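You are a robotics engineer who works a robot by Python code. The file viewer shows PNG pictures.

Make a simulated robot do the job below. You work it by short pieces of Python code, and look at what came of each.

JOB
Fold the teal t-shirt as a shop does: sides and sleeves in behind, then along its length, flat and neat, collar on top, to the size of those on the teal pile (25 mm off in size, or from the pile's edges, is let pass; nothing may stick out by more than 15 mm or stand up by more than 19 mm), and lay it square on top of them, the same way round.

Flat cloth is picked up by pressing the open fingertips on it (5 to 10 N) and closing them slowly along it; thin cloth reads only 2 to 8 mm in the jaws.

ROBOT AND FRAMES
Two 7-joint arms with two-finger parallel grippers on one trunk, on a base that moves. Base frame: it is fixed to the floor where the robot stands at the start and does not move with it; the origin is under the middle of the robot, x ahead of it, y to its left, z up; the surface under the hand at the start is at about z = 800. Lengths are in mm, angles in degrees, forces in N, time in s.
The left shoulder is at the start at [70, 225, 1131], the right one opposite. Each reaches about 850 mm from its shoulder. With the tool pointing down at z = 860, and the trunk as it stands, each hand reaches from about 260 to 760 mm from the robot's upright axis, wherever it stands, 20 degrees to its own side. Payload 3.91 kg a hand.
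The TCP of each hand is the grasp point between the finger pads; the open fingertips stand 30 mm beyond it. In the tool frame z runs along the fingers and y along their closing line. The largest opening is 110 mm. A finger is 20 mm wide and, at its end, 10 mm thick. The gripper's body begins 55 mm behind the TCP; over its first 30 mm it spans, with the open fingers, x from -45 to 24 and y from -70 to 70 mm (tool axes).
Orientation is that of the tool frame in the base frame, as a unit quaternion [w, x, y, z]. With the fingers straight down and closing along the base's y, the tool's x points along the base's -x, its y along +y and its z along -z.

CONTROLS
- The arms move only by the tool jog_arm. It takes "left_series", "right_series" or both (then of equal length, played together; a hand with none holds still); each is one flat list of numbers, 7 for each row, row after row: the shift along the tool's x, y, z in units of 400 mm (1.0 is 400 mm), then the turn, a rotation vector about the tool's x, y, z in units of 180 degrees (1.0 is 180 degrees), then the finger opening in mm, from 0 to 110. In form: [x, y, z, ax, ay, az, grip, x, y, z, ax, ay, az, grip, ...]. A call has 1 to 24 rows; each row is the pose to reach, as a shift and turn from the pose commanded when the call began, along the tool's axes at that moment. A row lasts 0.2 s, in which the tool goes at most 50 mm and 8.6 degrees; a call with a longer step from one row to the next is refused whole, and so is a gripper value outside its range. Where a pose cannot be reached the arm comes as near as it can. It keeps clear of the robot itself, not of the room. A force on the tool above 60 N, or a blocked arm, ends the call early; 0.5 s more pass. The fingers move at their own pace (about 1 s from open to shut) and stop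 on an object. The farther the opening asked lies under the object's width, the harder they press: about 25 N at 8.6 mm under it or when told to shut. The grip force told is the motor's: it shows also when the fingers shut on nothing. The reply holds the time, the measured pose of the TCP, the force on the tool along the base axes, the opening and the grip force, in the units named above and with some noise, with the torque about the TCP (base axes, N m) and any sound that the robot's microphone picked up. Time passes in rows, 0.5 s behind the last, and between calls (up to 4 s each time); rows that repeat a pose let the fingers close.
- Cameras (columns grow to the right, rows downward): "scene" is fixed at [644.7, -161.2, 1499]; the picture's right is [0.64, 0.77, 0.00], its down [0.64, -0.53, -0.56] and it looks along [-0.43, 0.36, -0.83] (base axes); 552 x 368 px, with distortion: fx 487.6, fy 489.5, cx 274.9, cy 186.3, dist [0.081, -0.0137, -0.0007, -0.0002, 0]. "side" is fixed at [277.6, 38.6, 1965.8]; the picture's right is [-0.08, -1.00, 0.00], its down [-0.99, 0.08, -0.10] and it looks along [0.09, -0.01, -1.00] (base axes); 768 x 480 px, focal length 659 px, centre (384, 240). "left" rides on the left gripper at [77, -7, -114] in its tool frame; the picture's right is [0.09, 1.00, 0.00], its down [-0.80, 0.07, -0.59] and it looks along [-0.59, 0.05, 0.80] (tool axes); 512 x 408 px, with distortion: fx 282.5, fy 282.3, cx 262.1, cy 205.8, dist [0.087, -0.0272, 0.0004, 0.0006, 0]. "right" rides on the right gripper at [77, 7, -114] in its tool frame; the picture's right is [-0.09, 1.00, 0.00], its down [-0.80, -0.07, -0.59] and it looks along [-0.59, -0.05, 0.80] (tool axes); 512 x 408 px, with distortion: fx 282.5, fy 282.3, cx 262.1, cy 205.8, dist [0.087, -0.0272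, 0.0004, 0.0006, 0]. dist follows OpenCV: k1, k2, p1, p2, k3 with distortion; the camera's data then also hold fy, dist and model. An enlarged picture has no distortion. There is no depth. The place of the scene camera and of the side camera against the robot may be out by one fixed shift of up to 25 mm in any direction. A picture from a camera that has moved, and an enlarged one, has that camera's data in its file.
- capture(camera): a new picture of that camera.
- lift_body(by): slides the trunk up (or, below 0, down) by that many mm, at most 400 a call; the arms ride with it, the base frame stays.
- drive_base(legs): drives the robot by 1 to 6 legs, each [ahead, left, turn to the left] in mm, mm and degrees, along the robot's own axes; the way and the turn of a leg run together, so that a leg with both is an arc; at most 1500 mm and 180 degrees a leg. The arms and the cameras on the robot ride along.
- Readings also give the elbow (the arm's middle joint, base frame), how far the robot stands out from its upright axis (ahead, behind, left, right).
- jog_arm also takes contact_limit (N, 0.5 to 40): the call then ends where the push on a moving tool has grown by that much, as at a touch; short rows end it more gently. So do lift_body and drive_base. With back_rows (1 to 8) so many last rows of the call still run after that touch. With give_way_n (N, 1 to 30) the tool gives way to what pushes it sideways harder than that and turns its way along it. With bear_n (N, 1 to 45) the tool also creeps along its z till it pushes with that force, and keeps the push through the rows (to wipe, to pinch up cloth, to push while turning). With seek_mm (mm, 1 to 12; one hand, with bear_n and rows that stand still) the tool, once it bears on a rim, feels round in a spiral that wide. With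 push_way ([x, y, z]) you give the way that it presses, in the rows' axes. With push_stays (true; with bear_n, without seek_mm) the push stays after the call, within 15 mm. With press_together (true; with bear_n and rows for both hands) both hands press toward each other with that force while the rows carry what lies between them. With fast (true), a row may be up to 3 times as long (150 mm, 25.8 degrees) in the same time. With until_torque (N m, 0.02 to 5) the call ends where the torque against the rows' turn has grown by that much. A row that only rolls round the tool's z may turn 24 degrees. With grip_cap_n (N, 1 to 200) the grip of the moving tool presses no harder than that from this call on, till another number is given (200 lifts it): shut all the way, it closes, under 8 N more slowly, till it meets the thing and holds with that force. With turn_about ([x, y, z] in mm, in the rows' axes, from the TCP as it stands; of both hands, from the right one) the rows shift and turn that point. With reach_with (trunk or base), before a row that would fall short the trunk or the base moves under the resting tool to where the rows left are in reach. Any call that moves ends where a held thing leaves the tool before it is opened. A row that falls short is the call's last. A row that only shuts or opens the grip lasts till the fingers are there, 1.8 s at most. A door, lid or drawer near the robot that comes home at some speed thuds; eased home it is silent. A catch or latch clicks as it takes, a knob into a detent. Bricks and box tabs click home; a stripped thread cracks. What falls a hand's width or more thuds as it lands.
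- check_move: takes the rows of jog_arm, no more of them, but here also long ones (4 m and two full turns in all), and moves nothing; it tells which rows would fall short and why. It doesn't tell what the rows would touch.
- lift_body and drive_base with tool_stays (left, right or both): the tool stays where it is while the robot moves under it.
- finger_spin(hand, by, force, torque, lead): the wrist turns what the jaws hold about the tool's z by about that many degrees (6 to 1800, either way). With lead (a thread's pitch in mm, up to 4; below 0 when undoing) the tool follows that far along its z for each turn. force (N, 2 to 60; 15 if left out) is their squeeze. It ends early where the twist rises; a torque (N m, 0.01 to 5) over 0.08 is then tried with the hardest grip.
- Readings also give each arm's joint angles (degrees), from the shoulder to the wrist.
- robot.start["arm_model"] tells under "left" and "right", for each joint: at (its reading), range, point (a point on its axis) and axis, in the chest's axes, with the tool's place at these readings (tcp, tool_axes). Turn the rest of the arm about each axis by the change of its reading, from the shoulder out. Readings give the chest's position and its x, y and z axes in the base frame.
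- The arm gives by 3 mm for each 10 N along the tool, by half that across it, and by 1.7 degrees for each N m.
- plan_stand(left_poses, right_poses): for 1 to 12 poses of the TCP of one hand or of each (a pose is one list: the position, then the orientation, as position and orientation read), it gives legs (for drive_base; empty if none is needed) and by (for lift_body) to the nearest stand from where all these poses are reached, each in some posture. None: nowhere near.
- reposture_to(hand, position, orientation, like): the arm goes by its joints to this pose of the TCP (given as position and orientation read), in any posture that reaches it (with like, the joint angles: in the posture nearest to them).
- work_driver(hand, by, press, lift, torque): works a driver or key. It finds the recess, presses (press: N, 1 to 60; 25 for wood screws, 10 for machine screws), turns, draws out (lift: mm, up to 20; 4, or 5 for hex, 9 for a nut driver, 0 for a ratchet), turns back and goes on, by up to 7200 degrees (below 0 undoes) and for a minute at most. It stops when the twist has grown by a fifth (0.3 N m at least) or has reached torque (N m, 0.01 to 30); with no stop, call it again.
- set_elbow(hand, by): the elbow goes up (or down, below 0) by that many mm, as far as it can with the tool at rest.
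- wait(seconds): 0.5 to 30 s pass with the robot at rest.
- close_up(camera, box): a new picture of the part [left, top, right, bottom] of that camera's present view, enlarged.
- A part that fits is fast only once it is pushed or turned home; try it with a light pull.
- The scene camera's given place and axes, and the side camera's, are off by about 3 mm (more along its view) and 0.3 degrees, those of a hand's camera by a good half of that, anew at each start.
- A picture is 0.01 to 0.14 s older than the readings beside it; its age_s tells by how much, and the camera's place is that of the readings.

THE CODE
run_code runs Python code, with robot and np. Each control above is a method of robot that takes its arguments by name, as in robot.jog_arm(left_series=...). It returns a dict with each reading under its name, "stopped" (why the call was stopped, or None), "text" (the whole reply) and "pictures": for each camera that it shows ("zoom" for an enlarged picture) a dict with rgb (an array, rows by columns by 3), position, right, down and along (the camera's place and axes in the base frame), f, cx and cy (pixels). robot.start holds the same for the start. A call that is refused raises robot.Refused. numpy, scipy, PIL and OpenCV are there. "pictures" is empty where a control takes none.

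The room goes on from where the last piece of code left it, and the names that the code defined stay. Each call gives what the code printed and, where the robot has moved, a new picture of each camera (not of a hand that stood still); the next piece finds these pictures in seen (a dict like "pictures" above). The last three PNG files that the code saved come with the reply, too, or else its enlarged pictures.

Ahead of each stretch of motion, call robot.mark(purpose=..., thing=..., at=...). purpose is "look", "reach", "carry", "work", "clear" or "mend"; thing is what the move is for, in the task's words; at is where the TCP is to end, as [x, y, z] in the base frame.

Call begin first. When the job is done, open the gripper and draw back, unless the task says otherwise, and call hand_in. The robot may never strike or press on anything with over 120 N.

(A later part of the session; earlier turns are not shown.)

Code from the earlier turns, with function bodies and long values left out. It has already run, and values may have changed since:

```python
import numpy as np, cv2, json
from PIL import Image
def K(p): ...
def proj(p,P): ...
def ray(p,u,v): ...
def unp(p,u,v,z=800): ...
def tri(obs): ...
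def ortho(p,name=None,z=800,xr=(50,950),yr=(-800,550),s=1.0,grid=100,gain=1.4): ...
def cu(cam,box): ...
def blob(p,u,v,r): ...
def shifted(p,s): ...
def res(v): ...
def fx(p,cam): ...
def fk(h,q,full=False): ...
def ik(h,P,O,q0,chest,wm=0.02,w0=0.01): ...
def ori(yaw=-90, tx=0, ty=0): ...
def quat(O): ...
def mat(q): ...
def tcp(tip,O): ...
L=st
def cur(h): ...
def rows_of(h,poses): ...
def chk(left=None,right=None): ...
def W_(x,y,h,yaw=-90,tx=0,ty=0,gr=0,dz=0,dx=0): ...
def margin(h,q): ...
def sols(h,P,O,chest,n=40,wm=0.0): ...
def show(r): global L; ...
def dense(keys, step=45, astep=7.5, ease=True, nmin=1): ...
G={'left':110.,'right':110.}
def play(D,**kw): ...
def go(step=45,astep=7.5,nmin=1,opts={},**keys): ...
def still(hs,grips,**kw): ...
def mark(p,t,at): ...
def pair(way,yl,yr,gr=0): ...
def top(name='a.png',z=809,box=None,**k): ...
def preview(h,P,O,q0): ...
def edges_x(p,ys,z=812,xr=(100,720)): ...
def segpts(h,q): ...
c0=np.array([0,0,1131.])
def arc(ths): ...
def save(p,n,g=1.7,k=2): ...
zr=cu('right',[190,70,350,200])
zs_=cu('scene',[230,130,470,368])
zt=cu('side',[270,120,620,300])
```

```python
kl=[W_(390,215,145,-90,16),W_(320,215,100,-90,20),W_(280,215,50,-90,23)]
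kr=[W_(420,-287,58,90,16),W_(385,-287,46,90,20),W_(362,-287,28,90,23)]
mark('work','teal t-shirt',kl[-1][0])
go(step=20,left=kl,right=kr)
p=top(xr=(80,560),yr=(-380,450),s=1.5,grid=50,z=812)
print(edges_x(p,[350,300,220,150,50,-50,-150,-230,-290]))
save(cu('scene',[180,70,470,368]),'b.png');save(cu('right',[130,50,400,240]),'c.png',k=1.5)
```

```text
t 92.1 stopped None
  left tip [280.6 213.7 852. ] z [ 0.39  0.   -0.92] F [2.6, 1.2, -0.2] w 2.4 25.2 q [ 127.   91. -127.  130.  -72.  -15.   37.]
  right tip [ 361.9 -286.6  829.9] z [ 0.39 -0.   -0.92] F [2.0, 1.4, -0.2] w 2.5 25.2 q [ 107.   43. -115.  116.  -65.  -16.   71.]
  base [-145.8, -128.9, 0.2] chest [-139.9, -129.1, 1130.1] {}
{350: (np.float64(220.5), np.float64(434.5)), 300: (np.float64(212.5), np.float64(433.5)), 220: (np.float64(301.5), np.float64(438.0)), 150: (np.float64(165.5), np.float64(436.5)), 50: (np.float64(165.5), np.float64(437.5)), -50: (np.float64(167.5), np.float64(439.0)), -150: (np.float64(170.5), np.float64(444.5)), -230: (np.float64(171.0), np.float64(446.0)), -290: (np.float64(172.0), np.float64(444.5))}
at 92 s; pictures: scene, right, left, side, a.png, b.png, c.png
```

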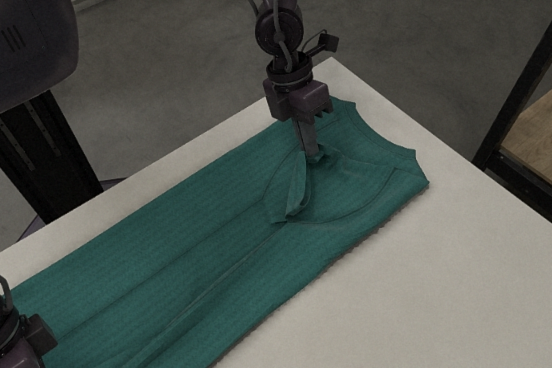

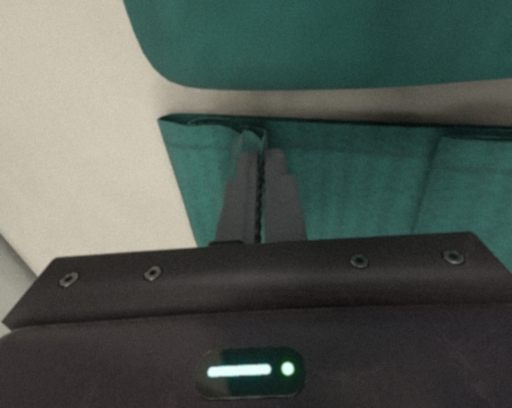

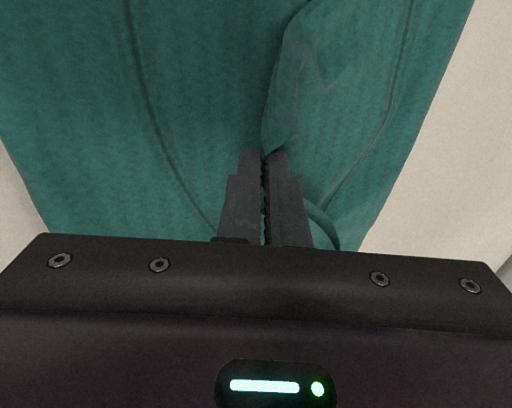

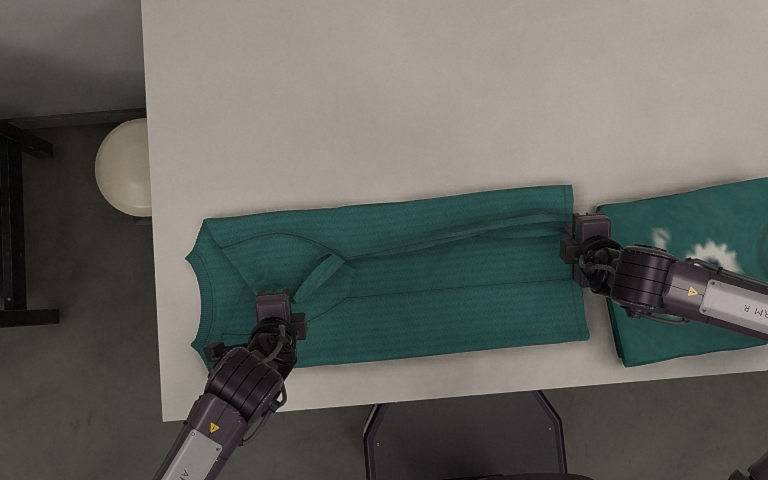

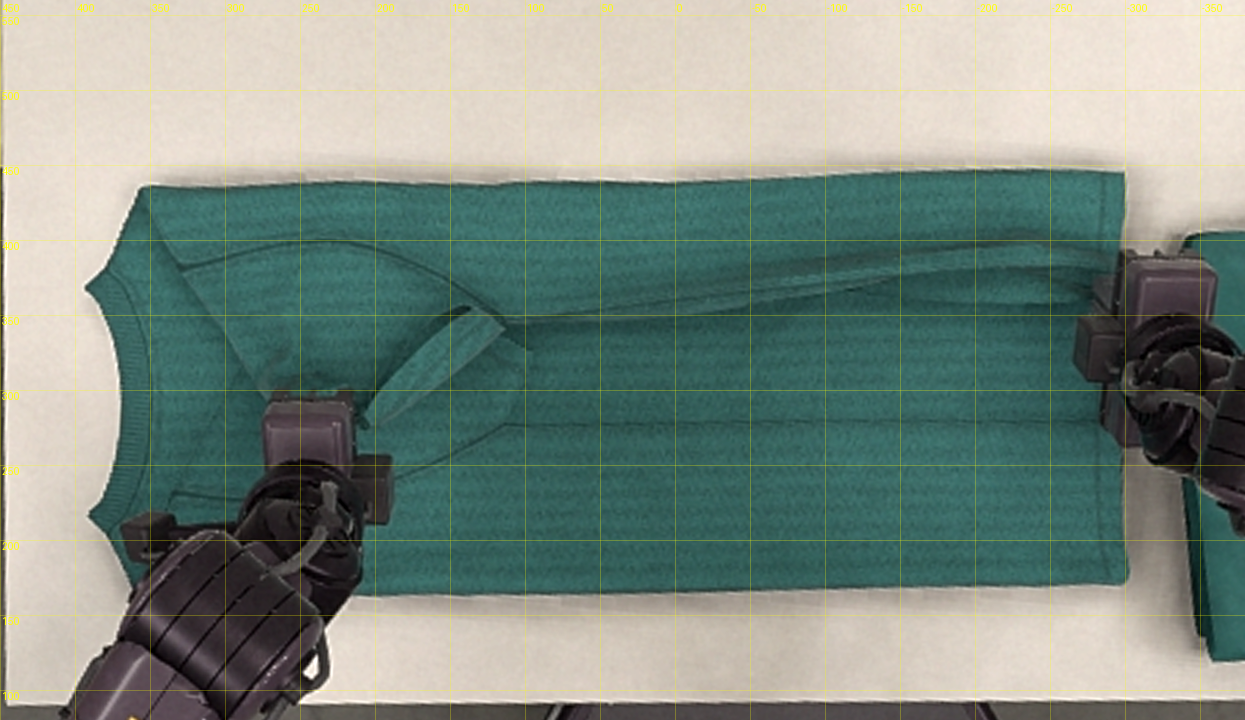

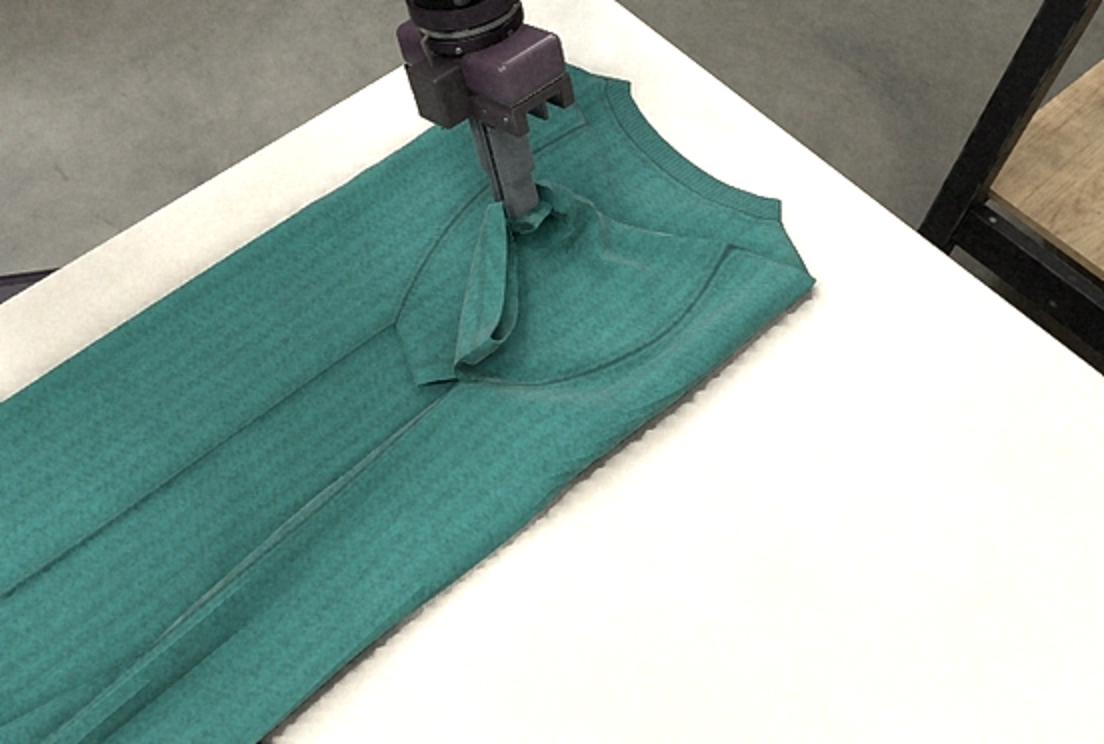

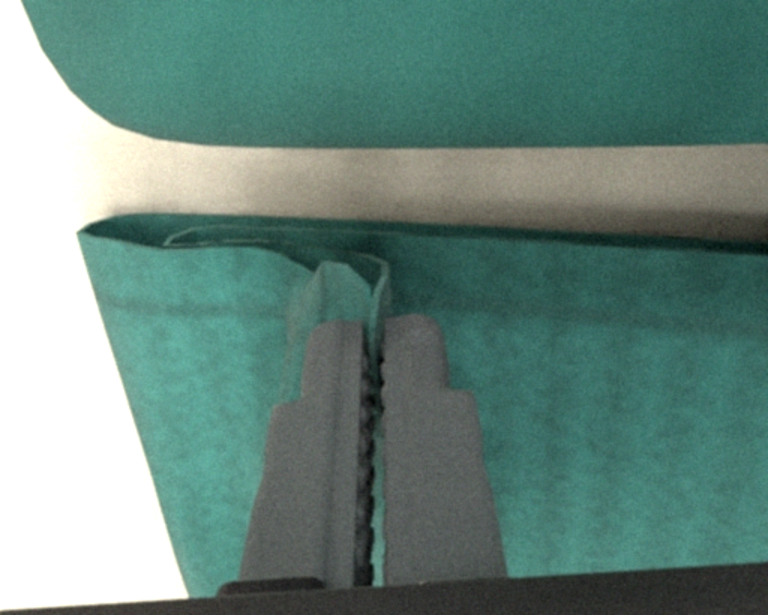

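```python
kl=[W_(266,217,34,-90,14),W_(258,218,22,-90,4)]
kr=[W_(350,-288,21,90,14),W_(341,-288,15,90,4)]
mark('work','teal t-shirt',kl[-1][0])
go(step=10,astep=4,left=kl,right=kr)
p=top(xr=(80,560),yr=(-380,450),s=1.5,grid=50,z=812)
print(edges_x(p,[350,300,220,150,50,-50,-150,-230,-290]))
save(cu('scene',[220,100,440,280]),'b.png');save(cu('right',[130,50,400,240]),'c.png',k=1.5)
```

```text
t 93.8 stopped None
  left tip [257.6 218.1 824.3] z [ 0.07 -0.   -1.  ] F [1.9, -0.2, -0.3] w 2.4 25.4 q [ 122.   76. -128.  119.  -77.    0.   41.]
  right tip [ 341.2 -287.7  817.1] z [ 0.08 -0.   -1.  ] F [-0.4, 1.6, -0.2] w 2.5 24.9 q [ 106.   38. -115.  105.  -71.    5.   66.]
  base [-145.7, -128.9, 0.2] chest [-139.4, -128.9, 1129.7] {}
{350: (np.float64(248.5), np.float64(430.5)), 300: (np.float64(288.0), np.float64(428.5)), 220: (np.float64(164.0), np.float64(427.0)), 150: (np.float64(165.0), np.float64(425.0)), 50: (np.float64(165.5), np.float64(422.5)), -50: (np.float64(167.5), np.float64(426.5)), -150: (np.float64(170.0), np.float64(432.5)), -230: (np.float64(170.5), np.float64(433.5)), -290: (np.float64(171.5), np.float64(433.5))}
at 94 s; pictures: scene, right, left, side, a.png, b.png, c.png
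```

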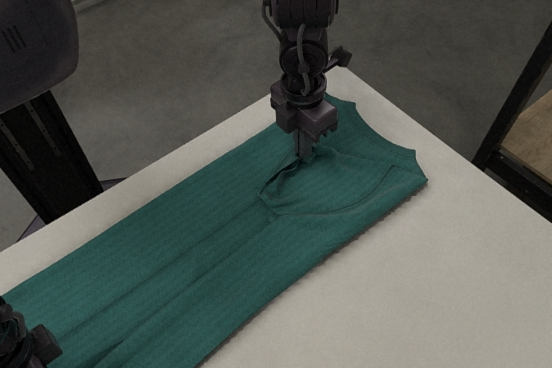

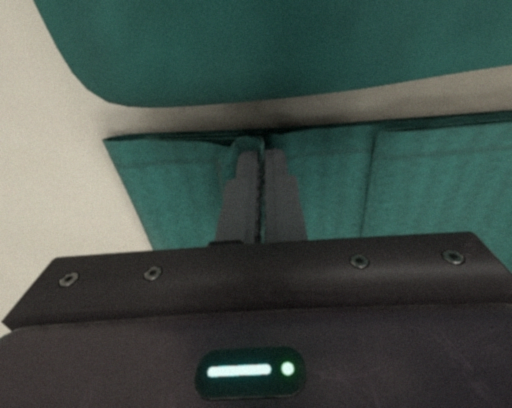

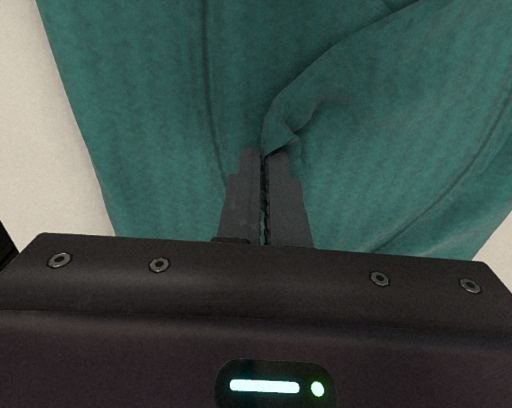

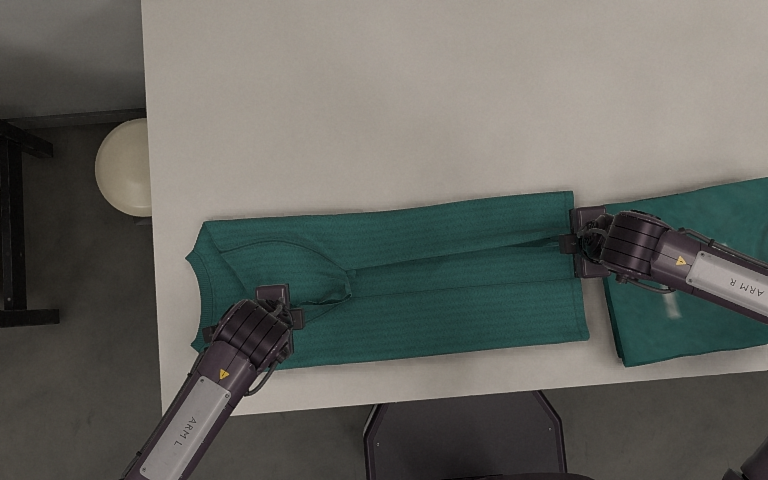

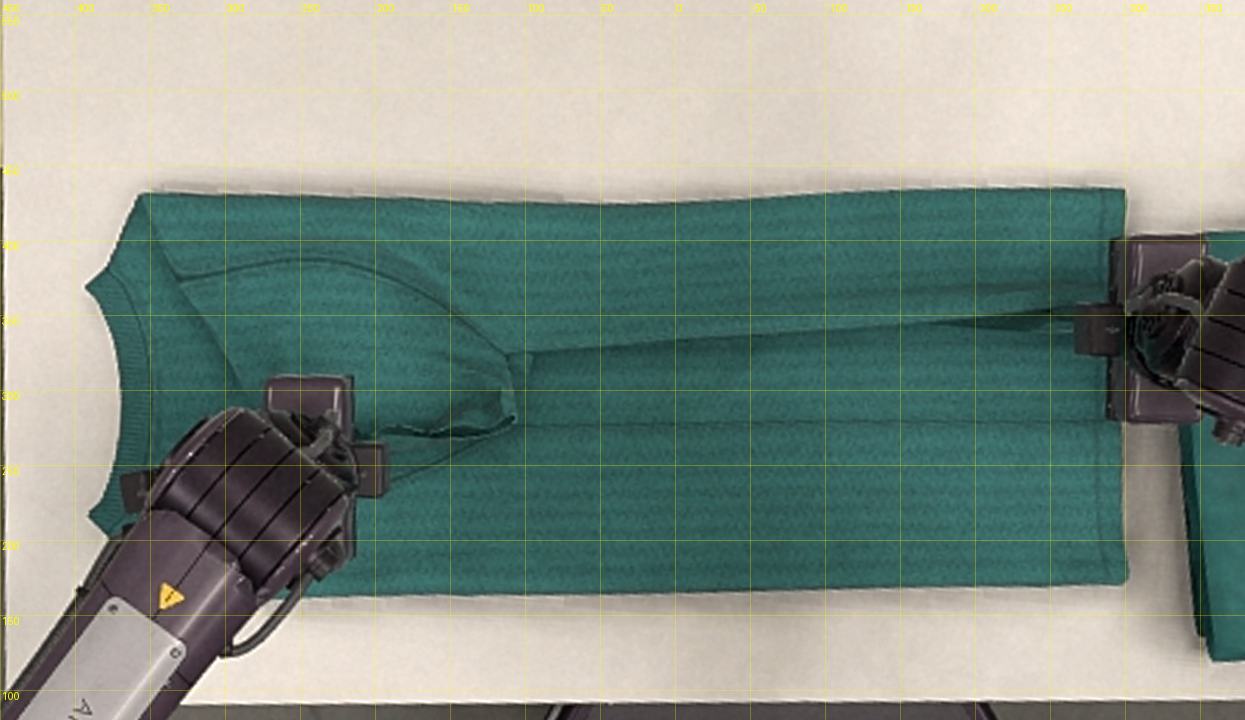

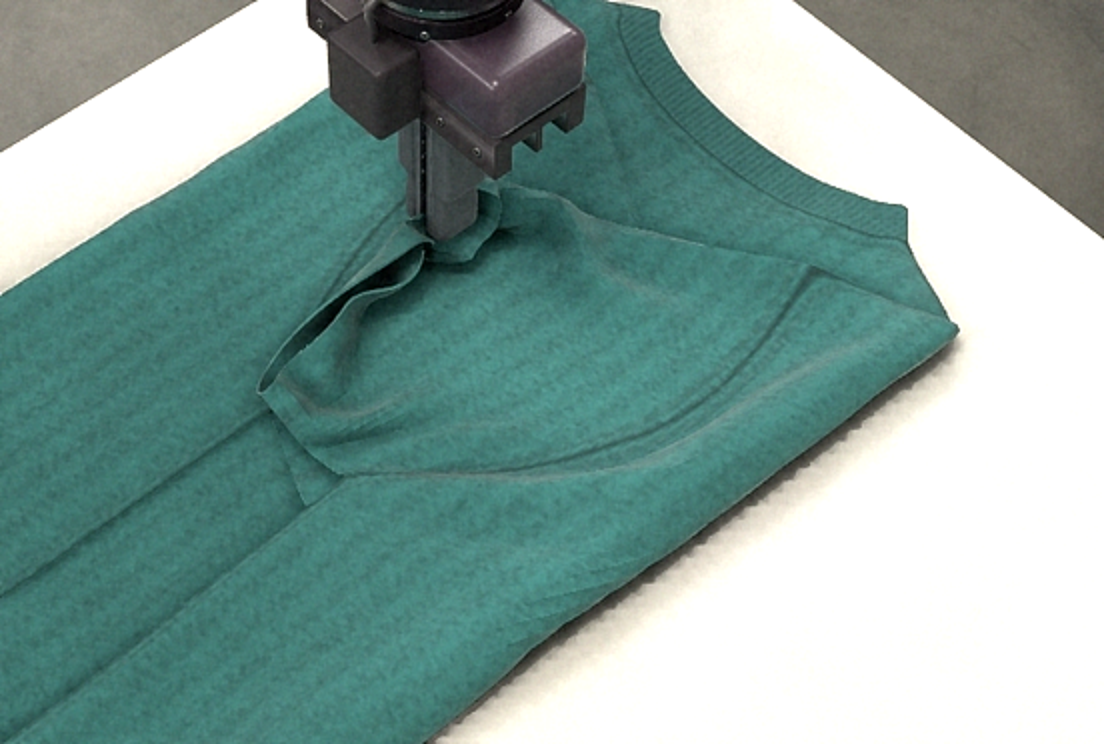

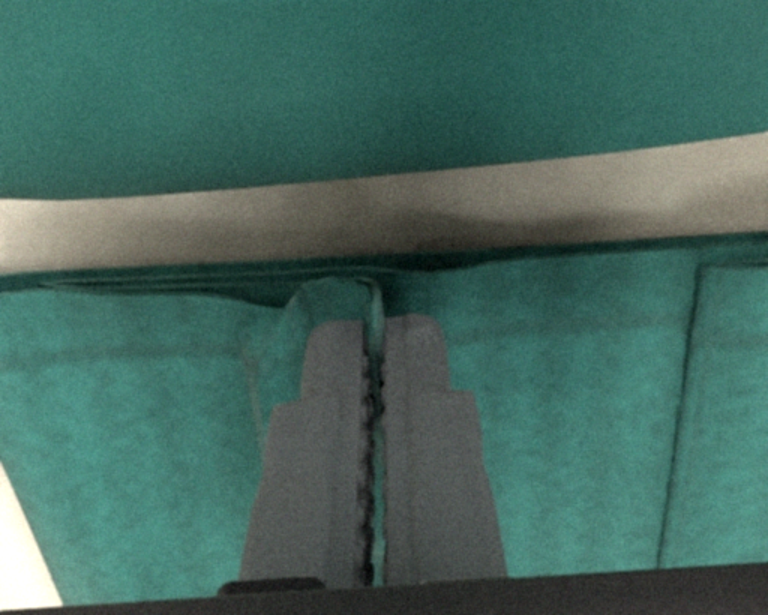

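```python
mark('clear','teal t-shirt',W_(225,200,100,-90)[0])
still(('left','right'),[18])
go(step=14,left=[W_(232,218,23,-90,0,gr=18),W_(218,214,45,-90,0,gr=24),W_(222,200,95,-95,0,gr=35)],right=[W_(326,-288,18,90,0,gr=18),W_(320,-288,40,90,0,gr=24),W_(335,-288,85,95,0,gr=35)])
p=top(xr=(80,560),yr=(-380,450),s=1.5,grid=50,z=812)
print(edges_x(p,[350,300,220,150,50,-50,-150,-230,-290]))
save(cu('scene',[200,90,440,280]),'b.png');save(cu('right',[100,20,420,240]),'c.png',k=1.5)
```

```text
t 99.1 stopped None
  left tip [258.  217.9 824.6] z [ 0.07 -0.   -1.  ] F [1.6, 0.1, -0.3] w 18.4 0.1 q [ 122.   76. -128.  119.  -77.    0.   41.]
  right tip [ 340.9 -288.   817. ] z [ 0.08 -0.   -1.  ] F [-0.4, 1.4, -0.3] w 18.5 0.0 q [ 106.   38. -115.  105.  -71.    5.   66.]
  base [-145.7, -128.9, 0.2] chest [-139.6, -129.0, 1129.7] {'left_mean force': [1.62, 0.03, -0.28], 'right_mean force': [-0.38, 1.45, -0.3]}
t 101.7 stopped None
  left tip [221.5 200.1 896.9] z [ 0.  0. -1.] F [0.8, 0.4, -1.2] w 35.4 0.1 q [ 149.   72. -143.  127.  -84.   15.   42.]
  right tip [ 335.4 -288.6  887.5] z [-0.01  0.   -1.  ] F [-0.9, 1.6, 0.1] w 35.5 0.2 q [ 120.   34. -119.  104.  -73.   21.   61.]
  base [-145.7, -128.9, 0.2] chest [-139.8, -129.1, 1130.4] {}
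{350: (np.float64(174.0), np.float64(430.5)), 300: (np.float64(233.0), np.float64(429.5)), 220: (np.float64(279.0), np.float64(428.5)), 150: (np.float64(165.0), np.float64(427.0)), 50: (np.float64(165.5), np.float64(424.5)), -50: (np.float64(167.5), np.float64(428.0)), -150: (np.float64(170.5), np.float64(434.5)), -230: (np.float64(170.5), np.float64(436.0)), -290: (np.float64(171.5), np.float64(438.0))}
at 102 s; pictures: scene, right, left, side, a.png, b.png, c.png
```

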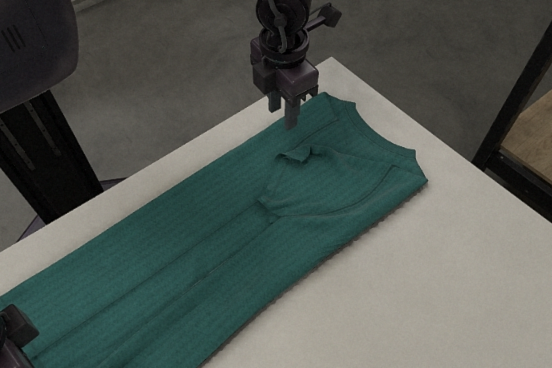

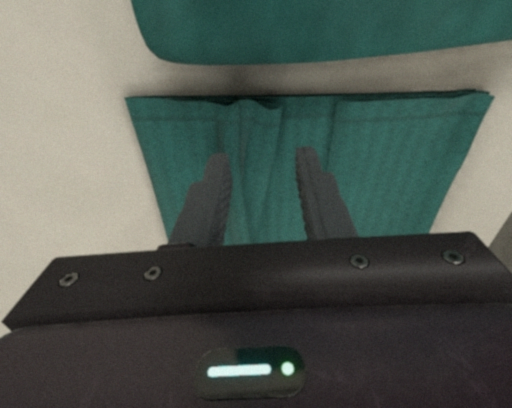

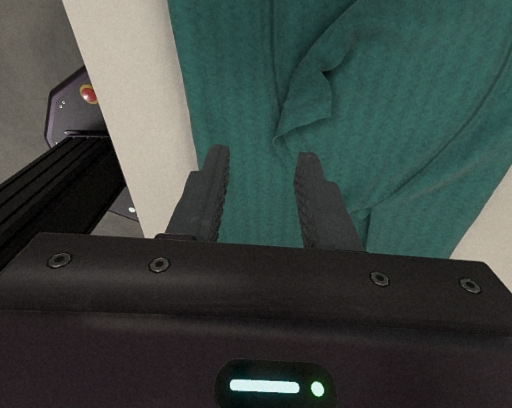

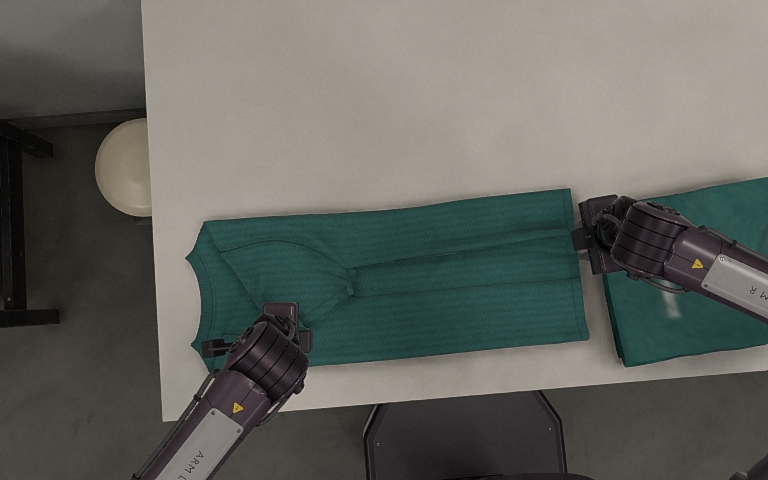

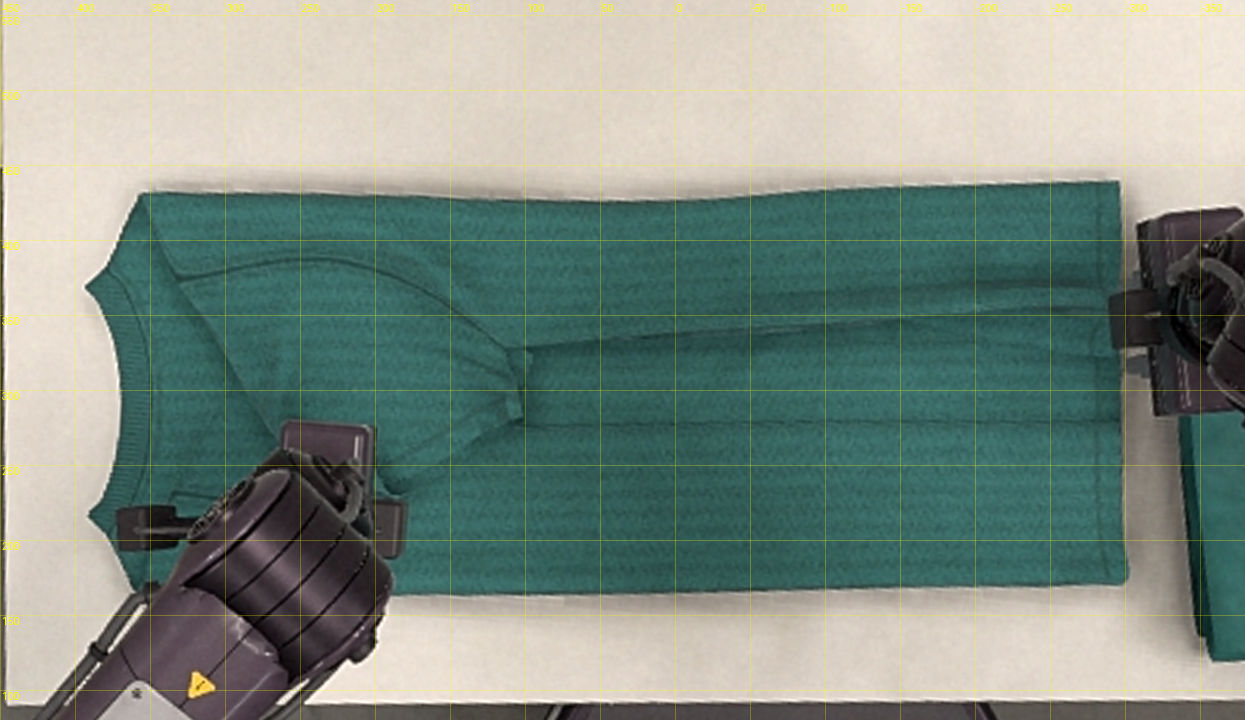

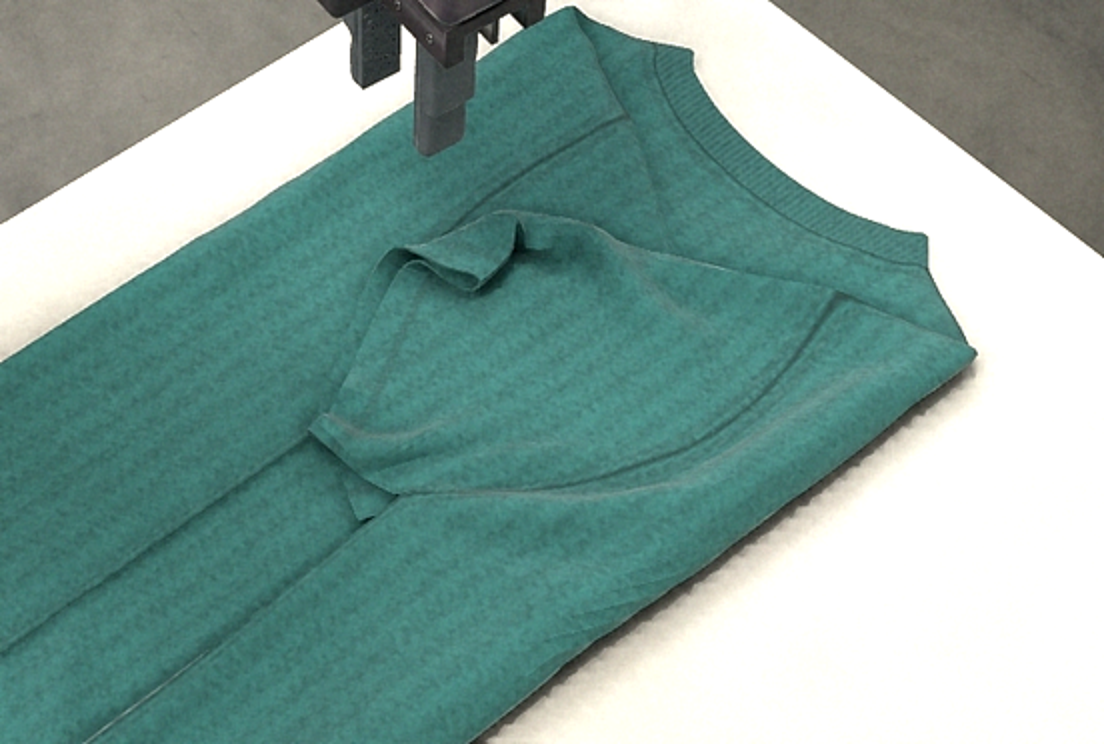

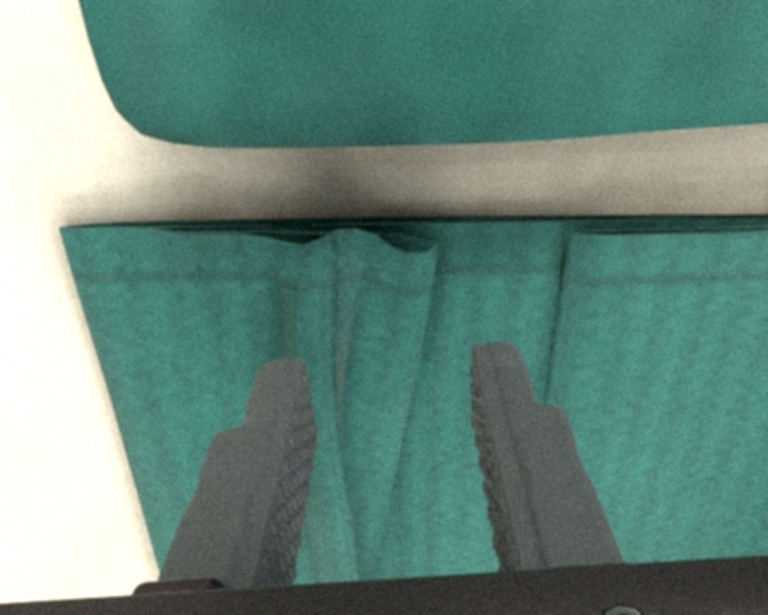

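```python
zl=cu('left',[230,10,410,170]);save(zl,'a.png',k=2)
zc=fx(cu('scene',[260,125,350,185]),'scene');save(zc,'b.png',k=2)
pl=robot.capture(camera='left')['pictures']['left'];ortho(pl,'c.png',z=820,xr=(140,440),yr=(60,300),s=3,grid=20,gain=1.8);
```

```text
at 102 s; pictures: a.png, b.png, c.png
```

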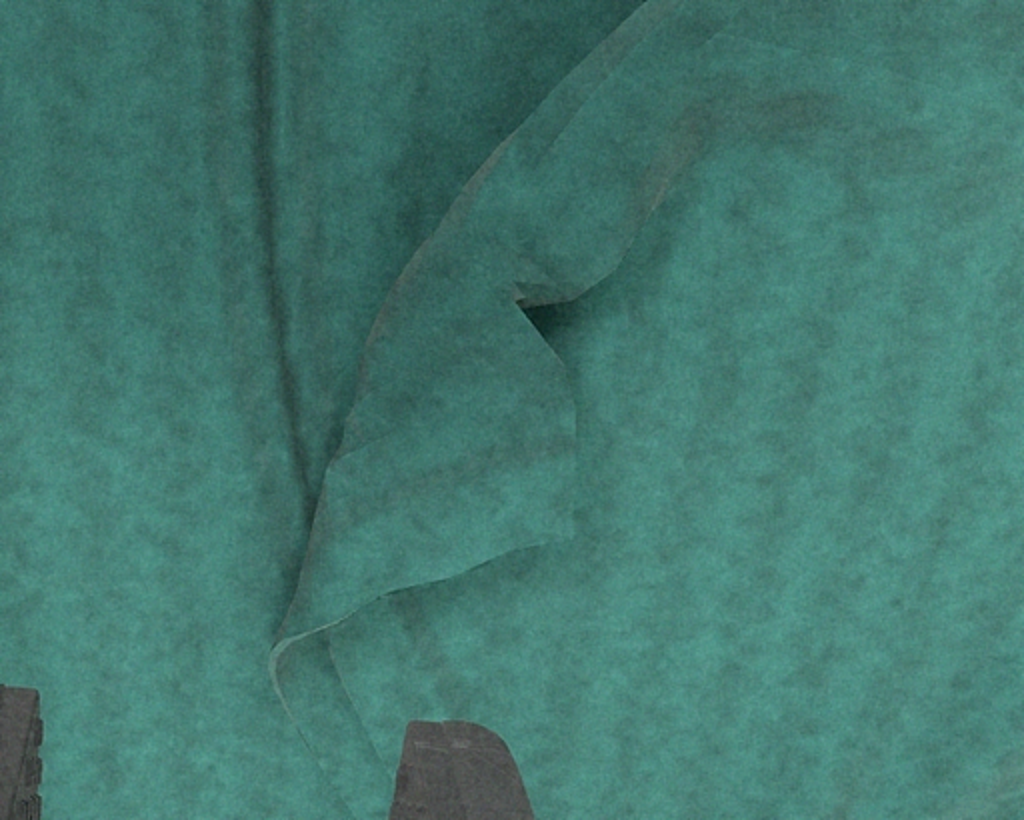

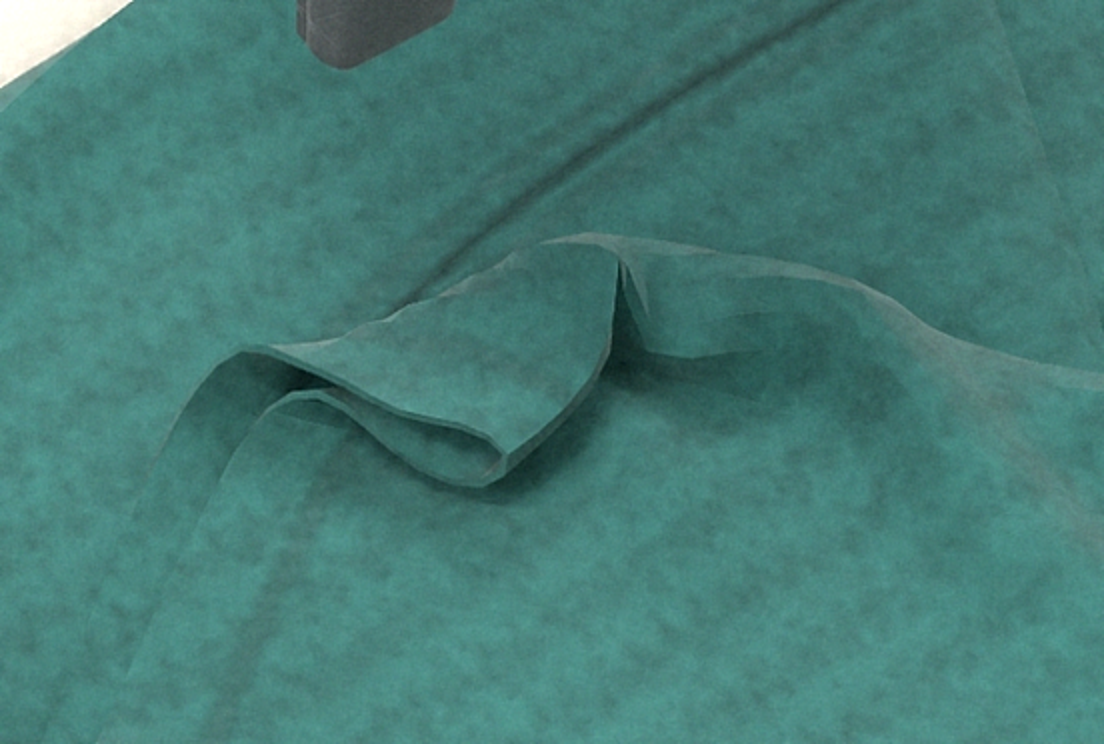

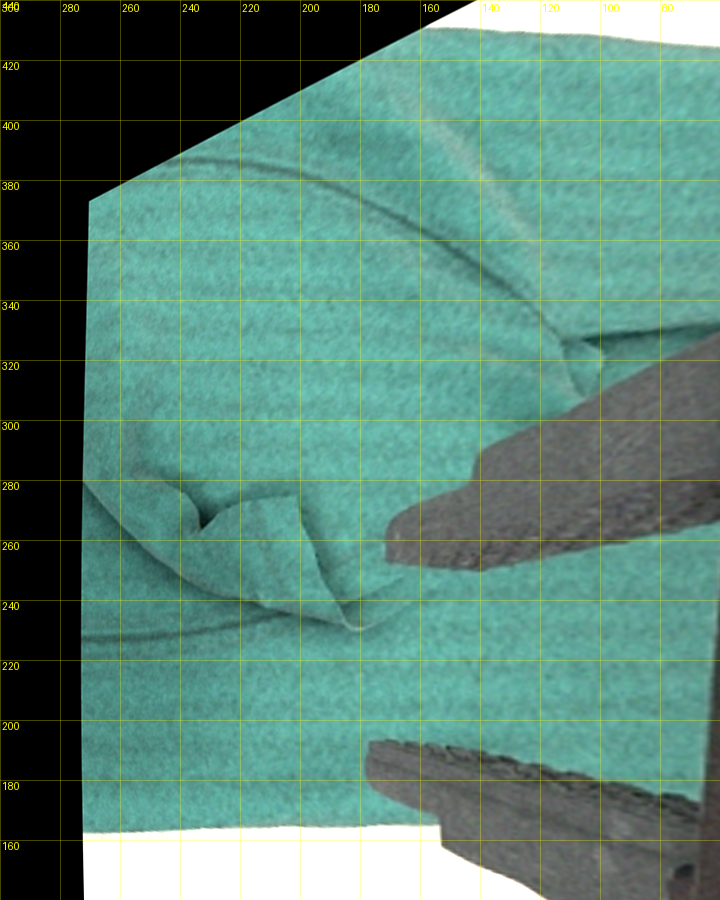

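```python
for n,(u1,v1,u2,v2) in dict(tip=(575,537,507,455),kink=(516,300,619,260),cuff=(283,642,250,347),inner=(332,625,310,392)).items():
    X,e=tri([(zl,u1/2,v1/2),(zc,u2/2,v2/2)]);print(n,np.round(X,1),e)
sc=fx(robot.capture(camera='scene')['pictures']['scene'],'scene');sd=fx(robot.capture(camera='side')['pictures']['side'],'side')
z2=fx(cu('scene',[330,85,440,195]),'scene');z3=fx(cu('side',[175,205,275,275]),'side')
save(z2,'a.png',k=1.5);save(z3,'b.png',k=1.2)
```

```text
tip [271.6 204.7 832.4] [array([-3.6,  2.8]), array([4.2, 0.5])]
kink [258.7 236.8 838.1] [array([-3.3,  3. ]), array([3.5, 0.2])]
cuff [231.9 189.2 830.7] [array([ 0.3, -0.3]), array([-0.5, -0.3])]
inner [240.5 191.5 827.6] [array([ 4.2, -3.2]), array([-5.2, -1.7])]
at 102 s; pictures: a.png, b.png
```

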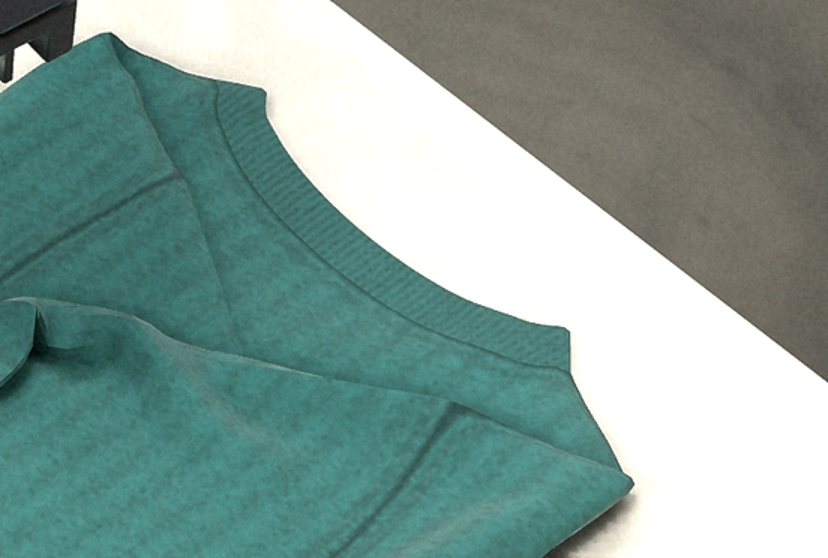

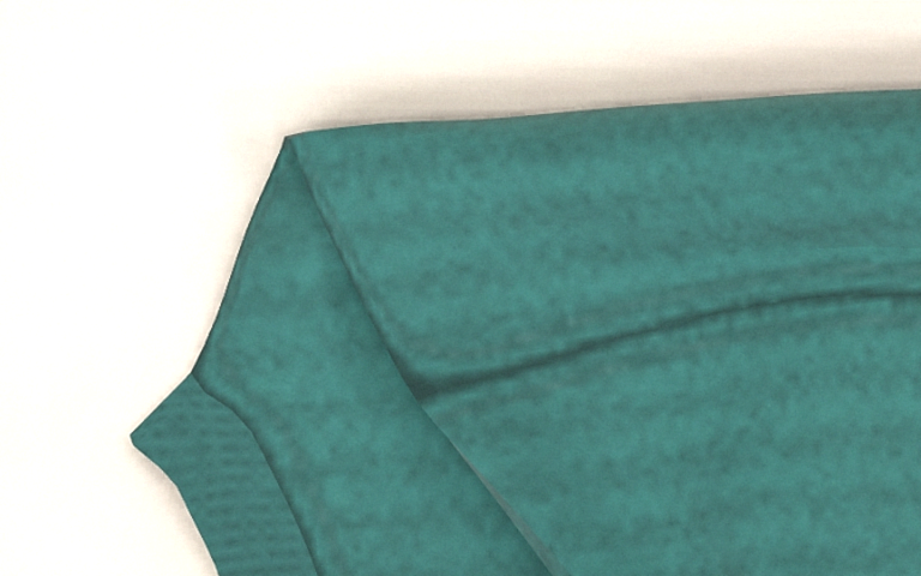

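```python
kl=[W_(275,200,70,-140,-5,gr=20),W_(302,200,40,-178,-8,gr=10),W_(298,203,22,-180,-10,gr=10)]
k2=[W_(262,211,21,-180,-10,gr=10),W_(225,221,20,-180,-10,gr=10),W_(195,228,20,-180,-10,gr=10),W_(185,226,40,-180,-12,gr=10),W_(215,190,85,-180,-8,gr=30)]
r=chk(left=kl+k2)
if 'every row' in r['text']:
    mark('mend','sleeve of the teal t-shirt',k2[2][0])
    go(step=25,left=kl)
    go(step=12,left=k2)
    save(cu('scene',[200,90,440,280]),'b.png')
```

```text
every row is in reach
t 104.6 stopped None
  left tip [298.5 203.3 823.3] z [-0.17  0.   -0.99] F [-0.1, -2.0, -0.5] w 10.4 0.1 q [ 122.   51. -138.   99.  -73.   22.  -49.]
  right tip [ 335.6 -288.4  887.5] z [-0.01  0.   -1.  ] F [-1.0, 1.2, 0.9] w 35.5 0.0 q [ 120.   35. -119.  104.  -73.   21.   62.]
  base [-145.7, -128.9, 0.2] chest [-138.9, -129.0, 1130.6] {}
t 108.0 stopped None
  left tip [185.7 224.2 844.8] z [-0.21  0.01 -0.98] F [2.6, 0.3, -0.7] w 13.4 0.2 q [ 140.   70. -146.  121.  -84.   16.  -48.]
  right tip [ 335.4 -288.5  887.5] z [-0.01 -0.   -1.  ] F [-1.0, 1.3, 0.9] w 35.5 0.1 q [ 120.   34. -119.  104.  -73.   21.   61.]
  base [-145.7, -128.9, 0.2] chest [-139.7, -129.0, 1129.7] {}
at 108 s; pictures: scene, left, side, b.png
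```

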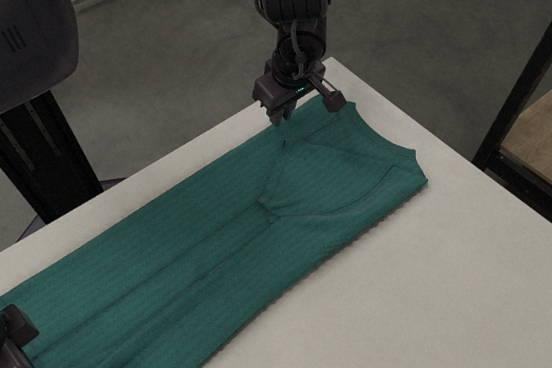

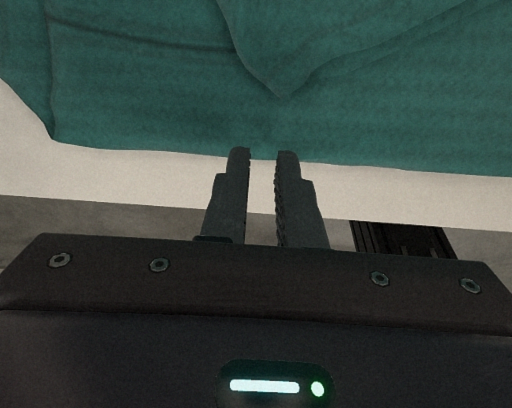

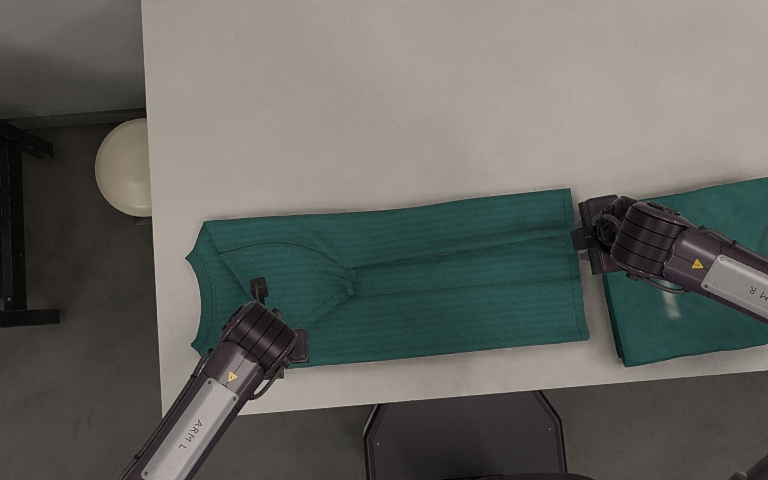

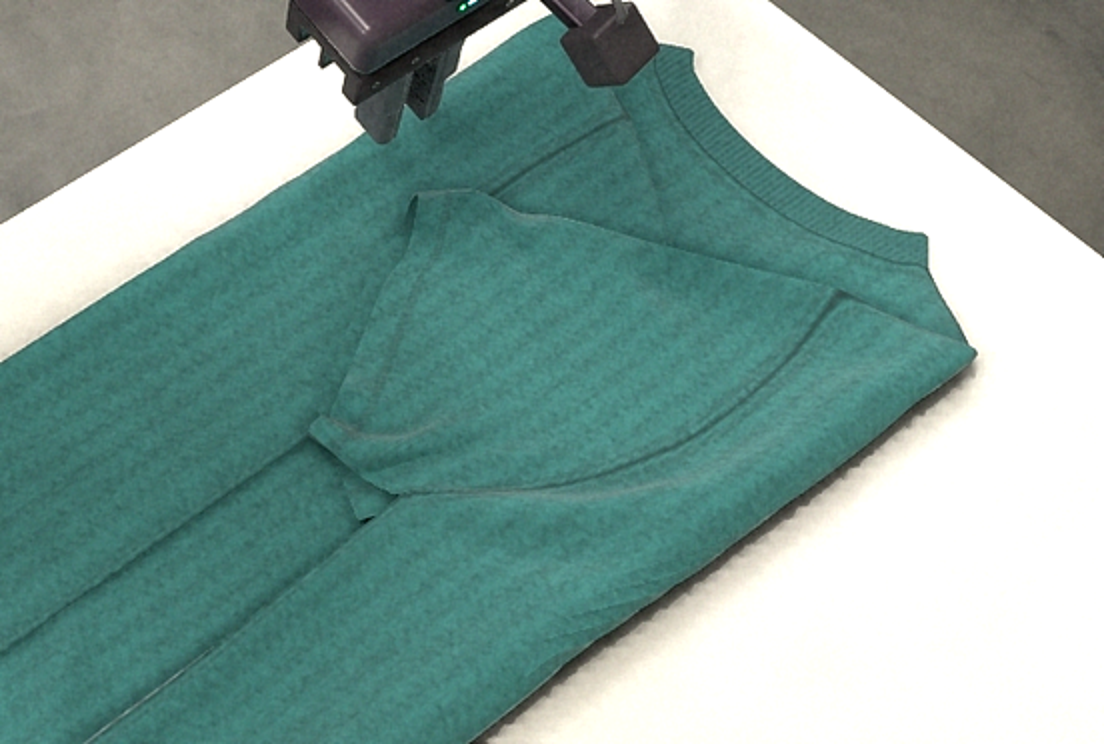

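```python
print(L['text'])
G['left']=13.
kl=[W_(225,170,50,-180,-10,gr=30),W_(255,50,55,-180,-5,gr=45),W_(235,-100,60,-180,0,gr=60),W_(215,-200,60,-180,0,gr=60)]
kr=[W_(360,-295,125,115,0,-4,gr=45),W_(390,-310,165,140,0,-9,gr=55),W_(410,-325,190,165,0,-13,gr=60),W_(420,-335,195,180,0,-16,gr=60)]
D=dense(dict(left=kl,right=kr),step=40);print(len(D['left']))
chk(D['left'],D['right']);
```

```text
time: 108.0
left_position: [192.0, 224.0, 874.1]
left_orientation: [-0.003, 0.994, -0.001, -0.105]
left_ft_force: [2.6, 0.3, -0.7]
left_wrist_torque: [-0.15, 0.34, 0.07]
left_width: 13.4
left_grasp_force: 0.2
left_joint angles: [139.8, 70.3, -146.4, 121.0, -84.4, 16.3, -48.3]
left_elbow: [9.0, 374.0, 1204.0]
left hand out of reach, approached as far as the arm can: row 14 (row 14: joint 3, 5 at its end (1 is at the shoulder); short by 7.0 mm and 0.0 degrees)
right_position: [335.6, -288.4, 917.5]
right_orientation: [0.003, 0.737, -0.676, -0.002]
right_ft_force: [-1.0, 1.3, 0.9]
right_wrist_torque: [-0.09, -0.17, -0.01]
right_width: 35.5
right_grasp_force: 0.1
right_joint angles: [119.8, 34.5, -119.2, 103.9, -73.3, 21.0, 61.4]
right_elbow: [155.0, -510.0, 1249.0]
left joints allow a turn about the tool's z of: [120.0, -220.0]
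trunk travel left (down, up): [-626.0, 314.0]
robot x, y, heading: [-145.7, -128.9, 0.2]
stands out: [540.0, 260.0, 580.0, 460.0]
chest position: [-139.7, -129.0, 1129.7]
chest axes: [[1.0, 0.0039, -0.0037], [-0.0039, 1.0, -0.0009], [0.0037, 0.0009, 1.0]]
13
every row is in reach
at 108 s; pictures: scene, side
```

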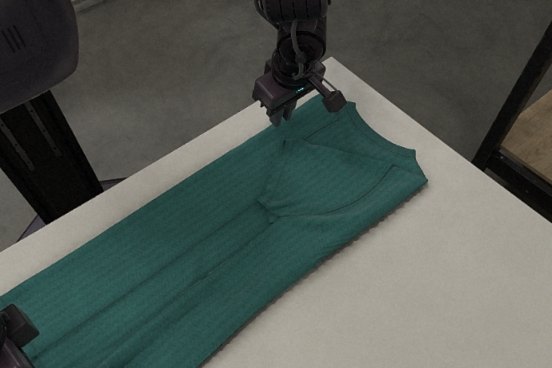

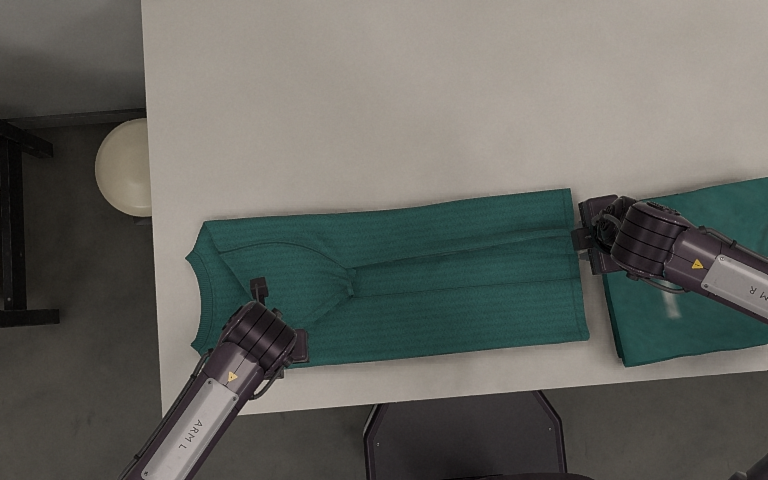

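```python
mark('reach','hem of the teal t-shirt',kl[-1][0])
r=play(D);print([l for l in r['text'].split('\n') if 'reach' in l])
pr=robot.capture(camera='right')['pictures']['right'];PR_look=pr
ortho(pr,'a.png',z=848,xr=(80,520),yr=(-800,-250),s=2,grid=50,gain=1.3)
p=top('b.png',xr=(80,560),yr=(-380,450),s=1.5,grid=50,z=812)
```

```text
t 111.7 stopped None
  left tip [ 216.3 -200.2  863.7] z [ 0.   -0.01 -1.  ] F [2.1, -0.3, -1.0] w 60.1 0.1 q [ 116.   -0. -108.  105.  -66.   20.   16.]
  right tip [ 419.3 -335.1  997.1] z [ 0.01 -0.27 -0.96] F [0.6, 1.1, 1.8] w 60.5 0.0 q [ 136.    7. -144.   78.  -75.   45.  -39.]
  base [-145.8, -128.9, 0.2] chest [-138.9, -130.8, 1130.1] {}
[]
at 112 s; pictures: scene, right, left, side, a.png, b.png
```

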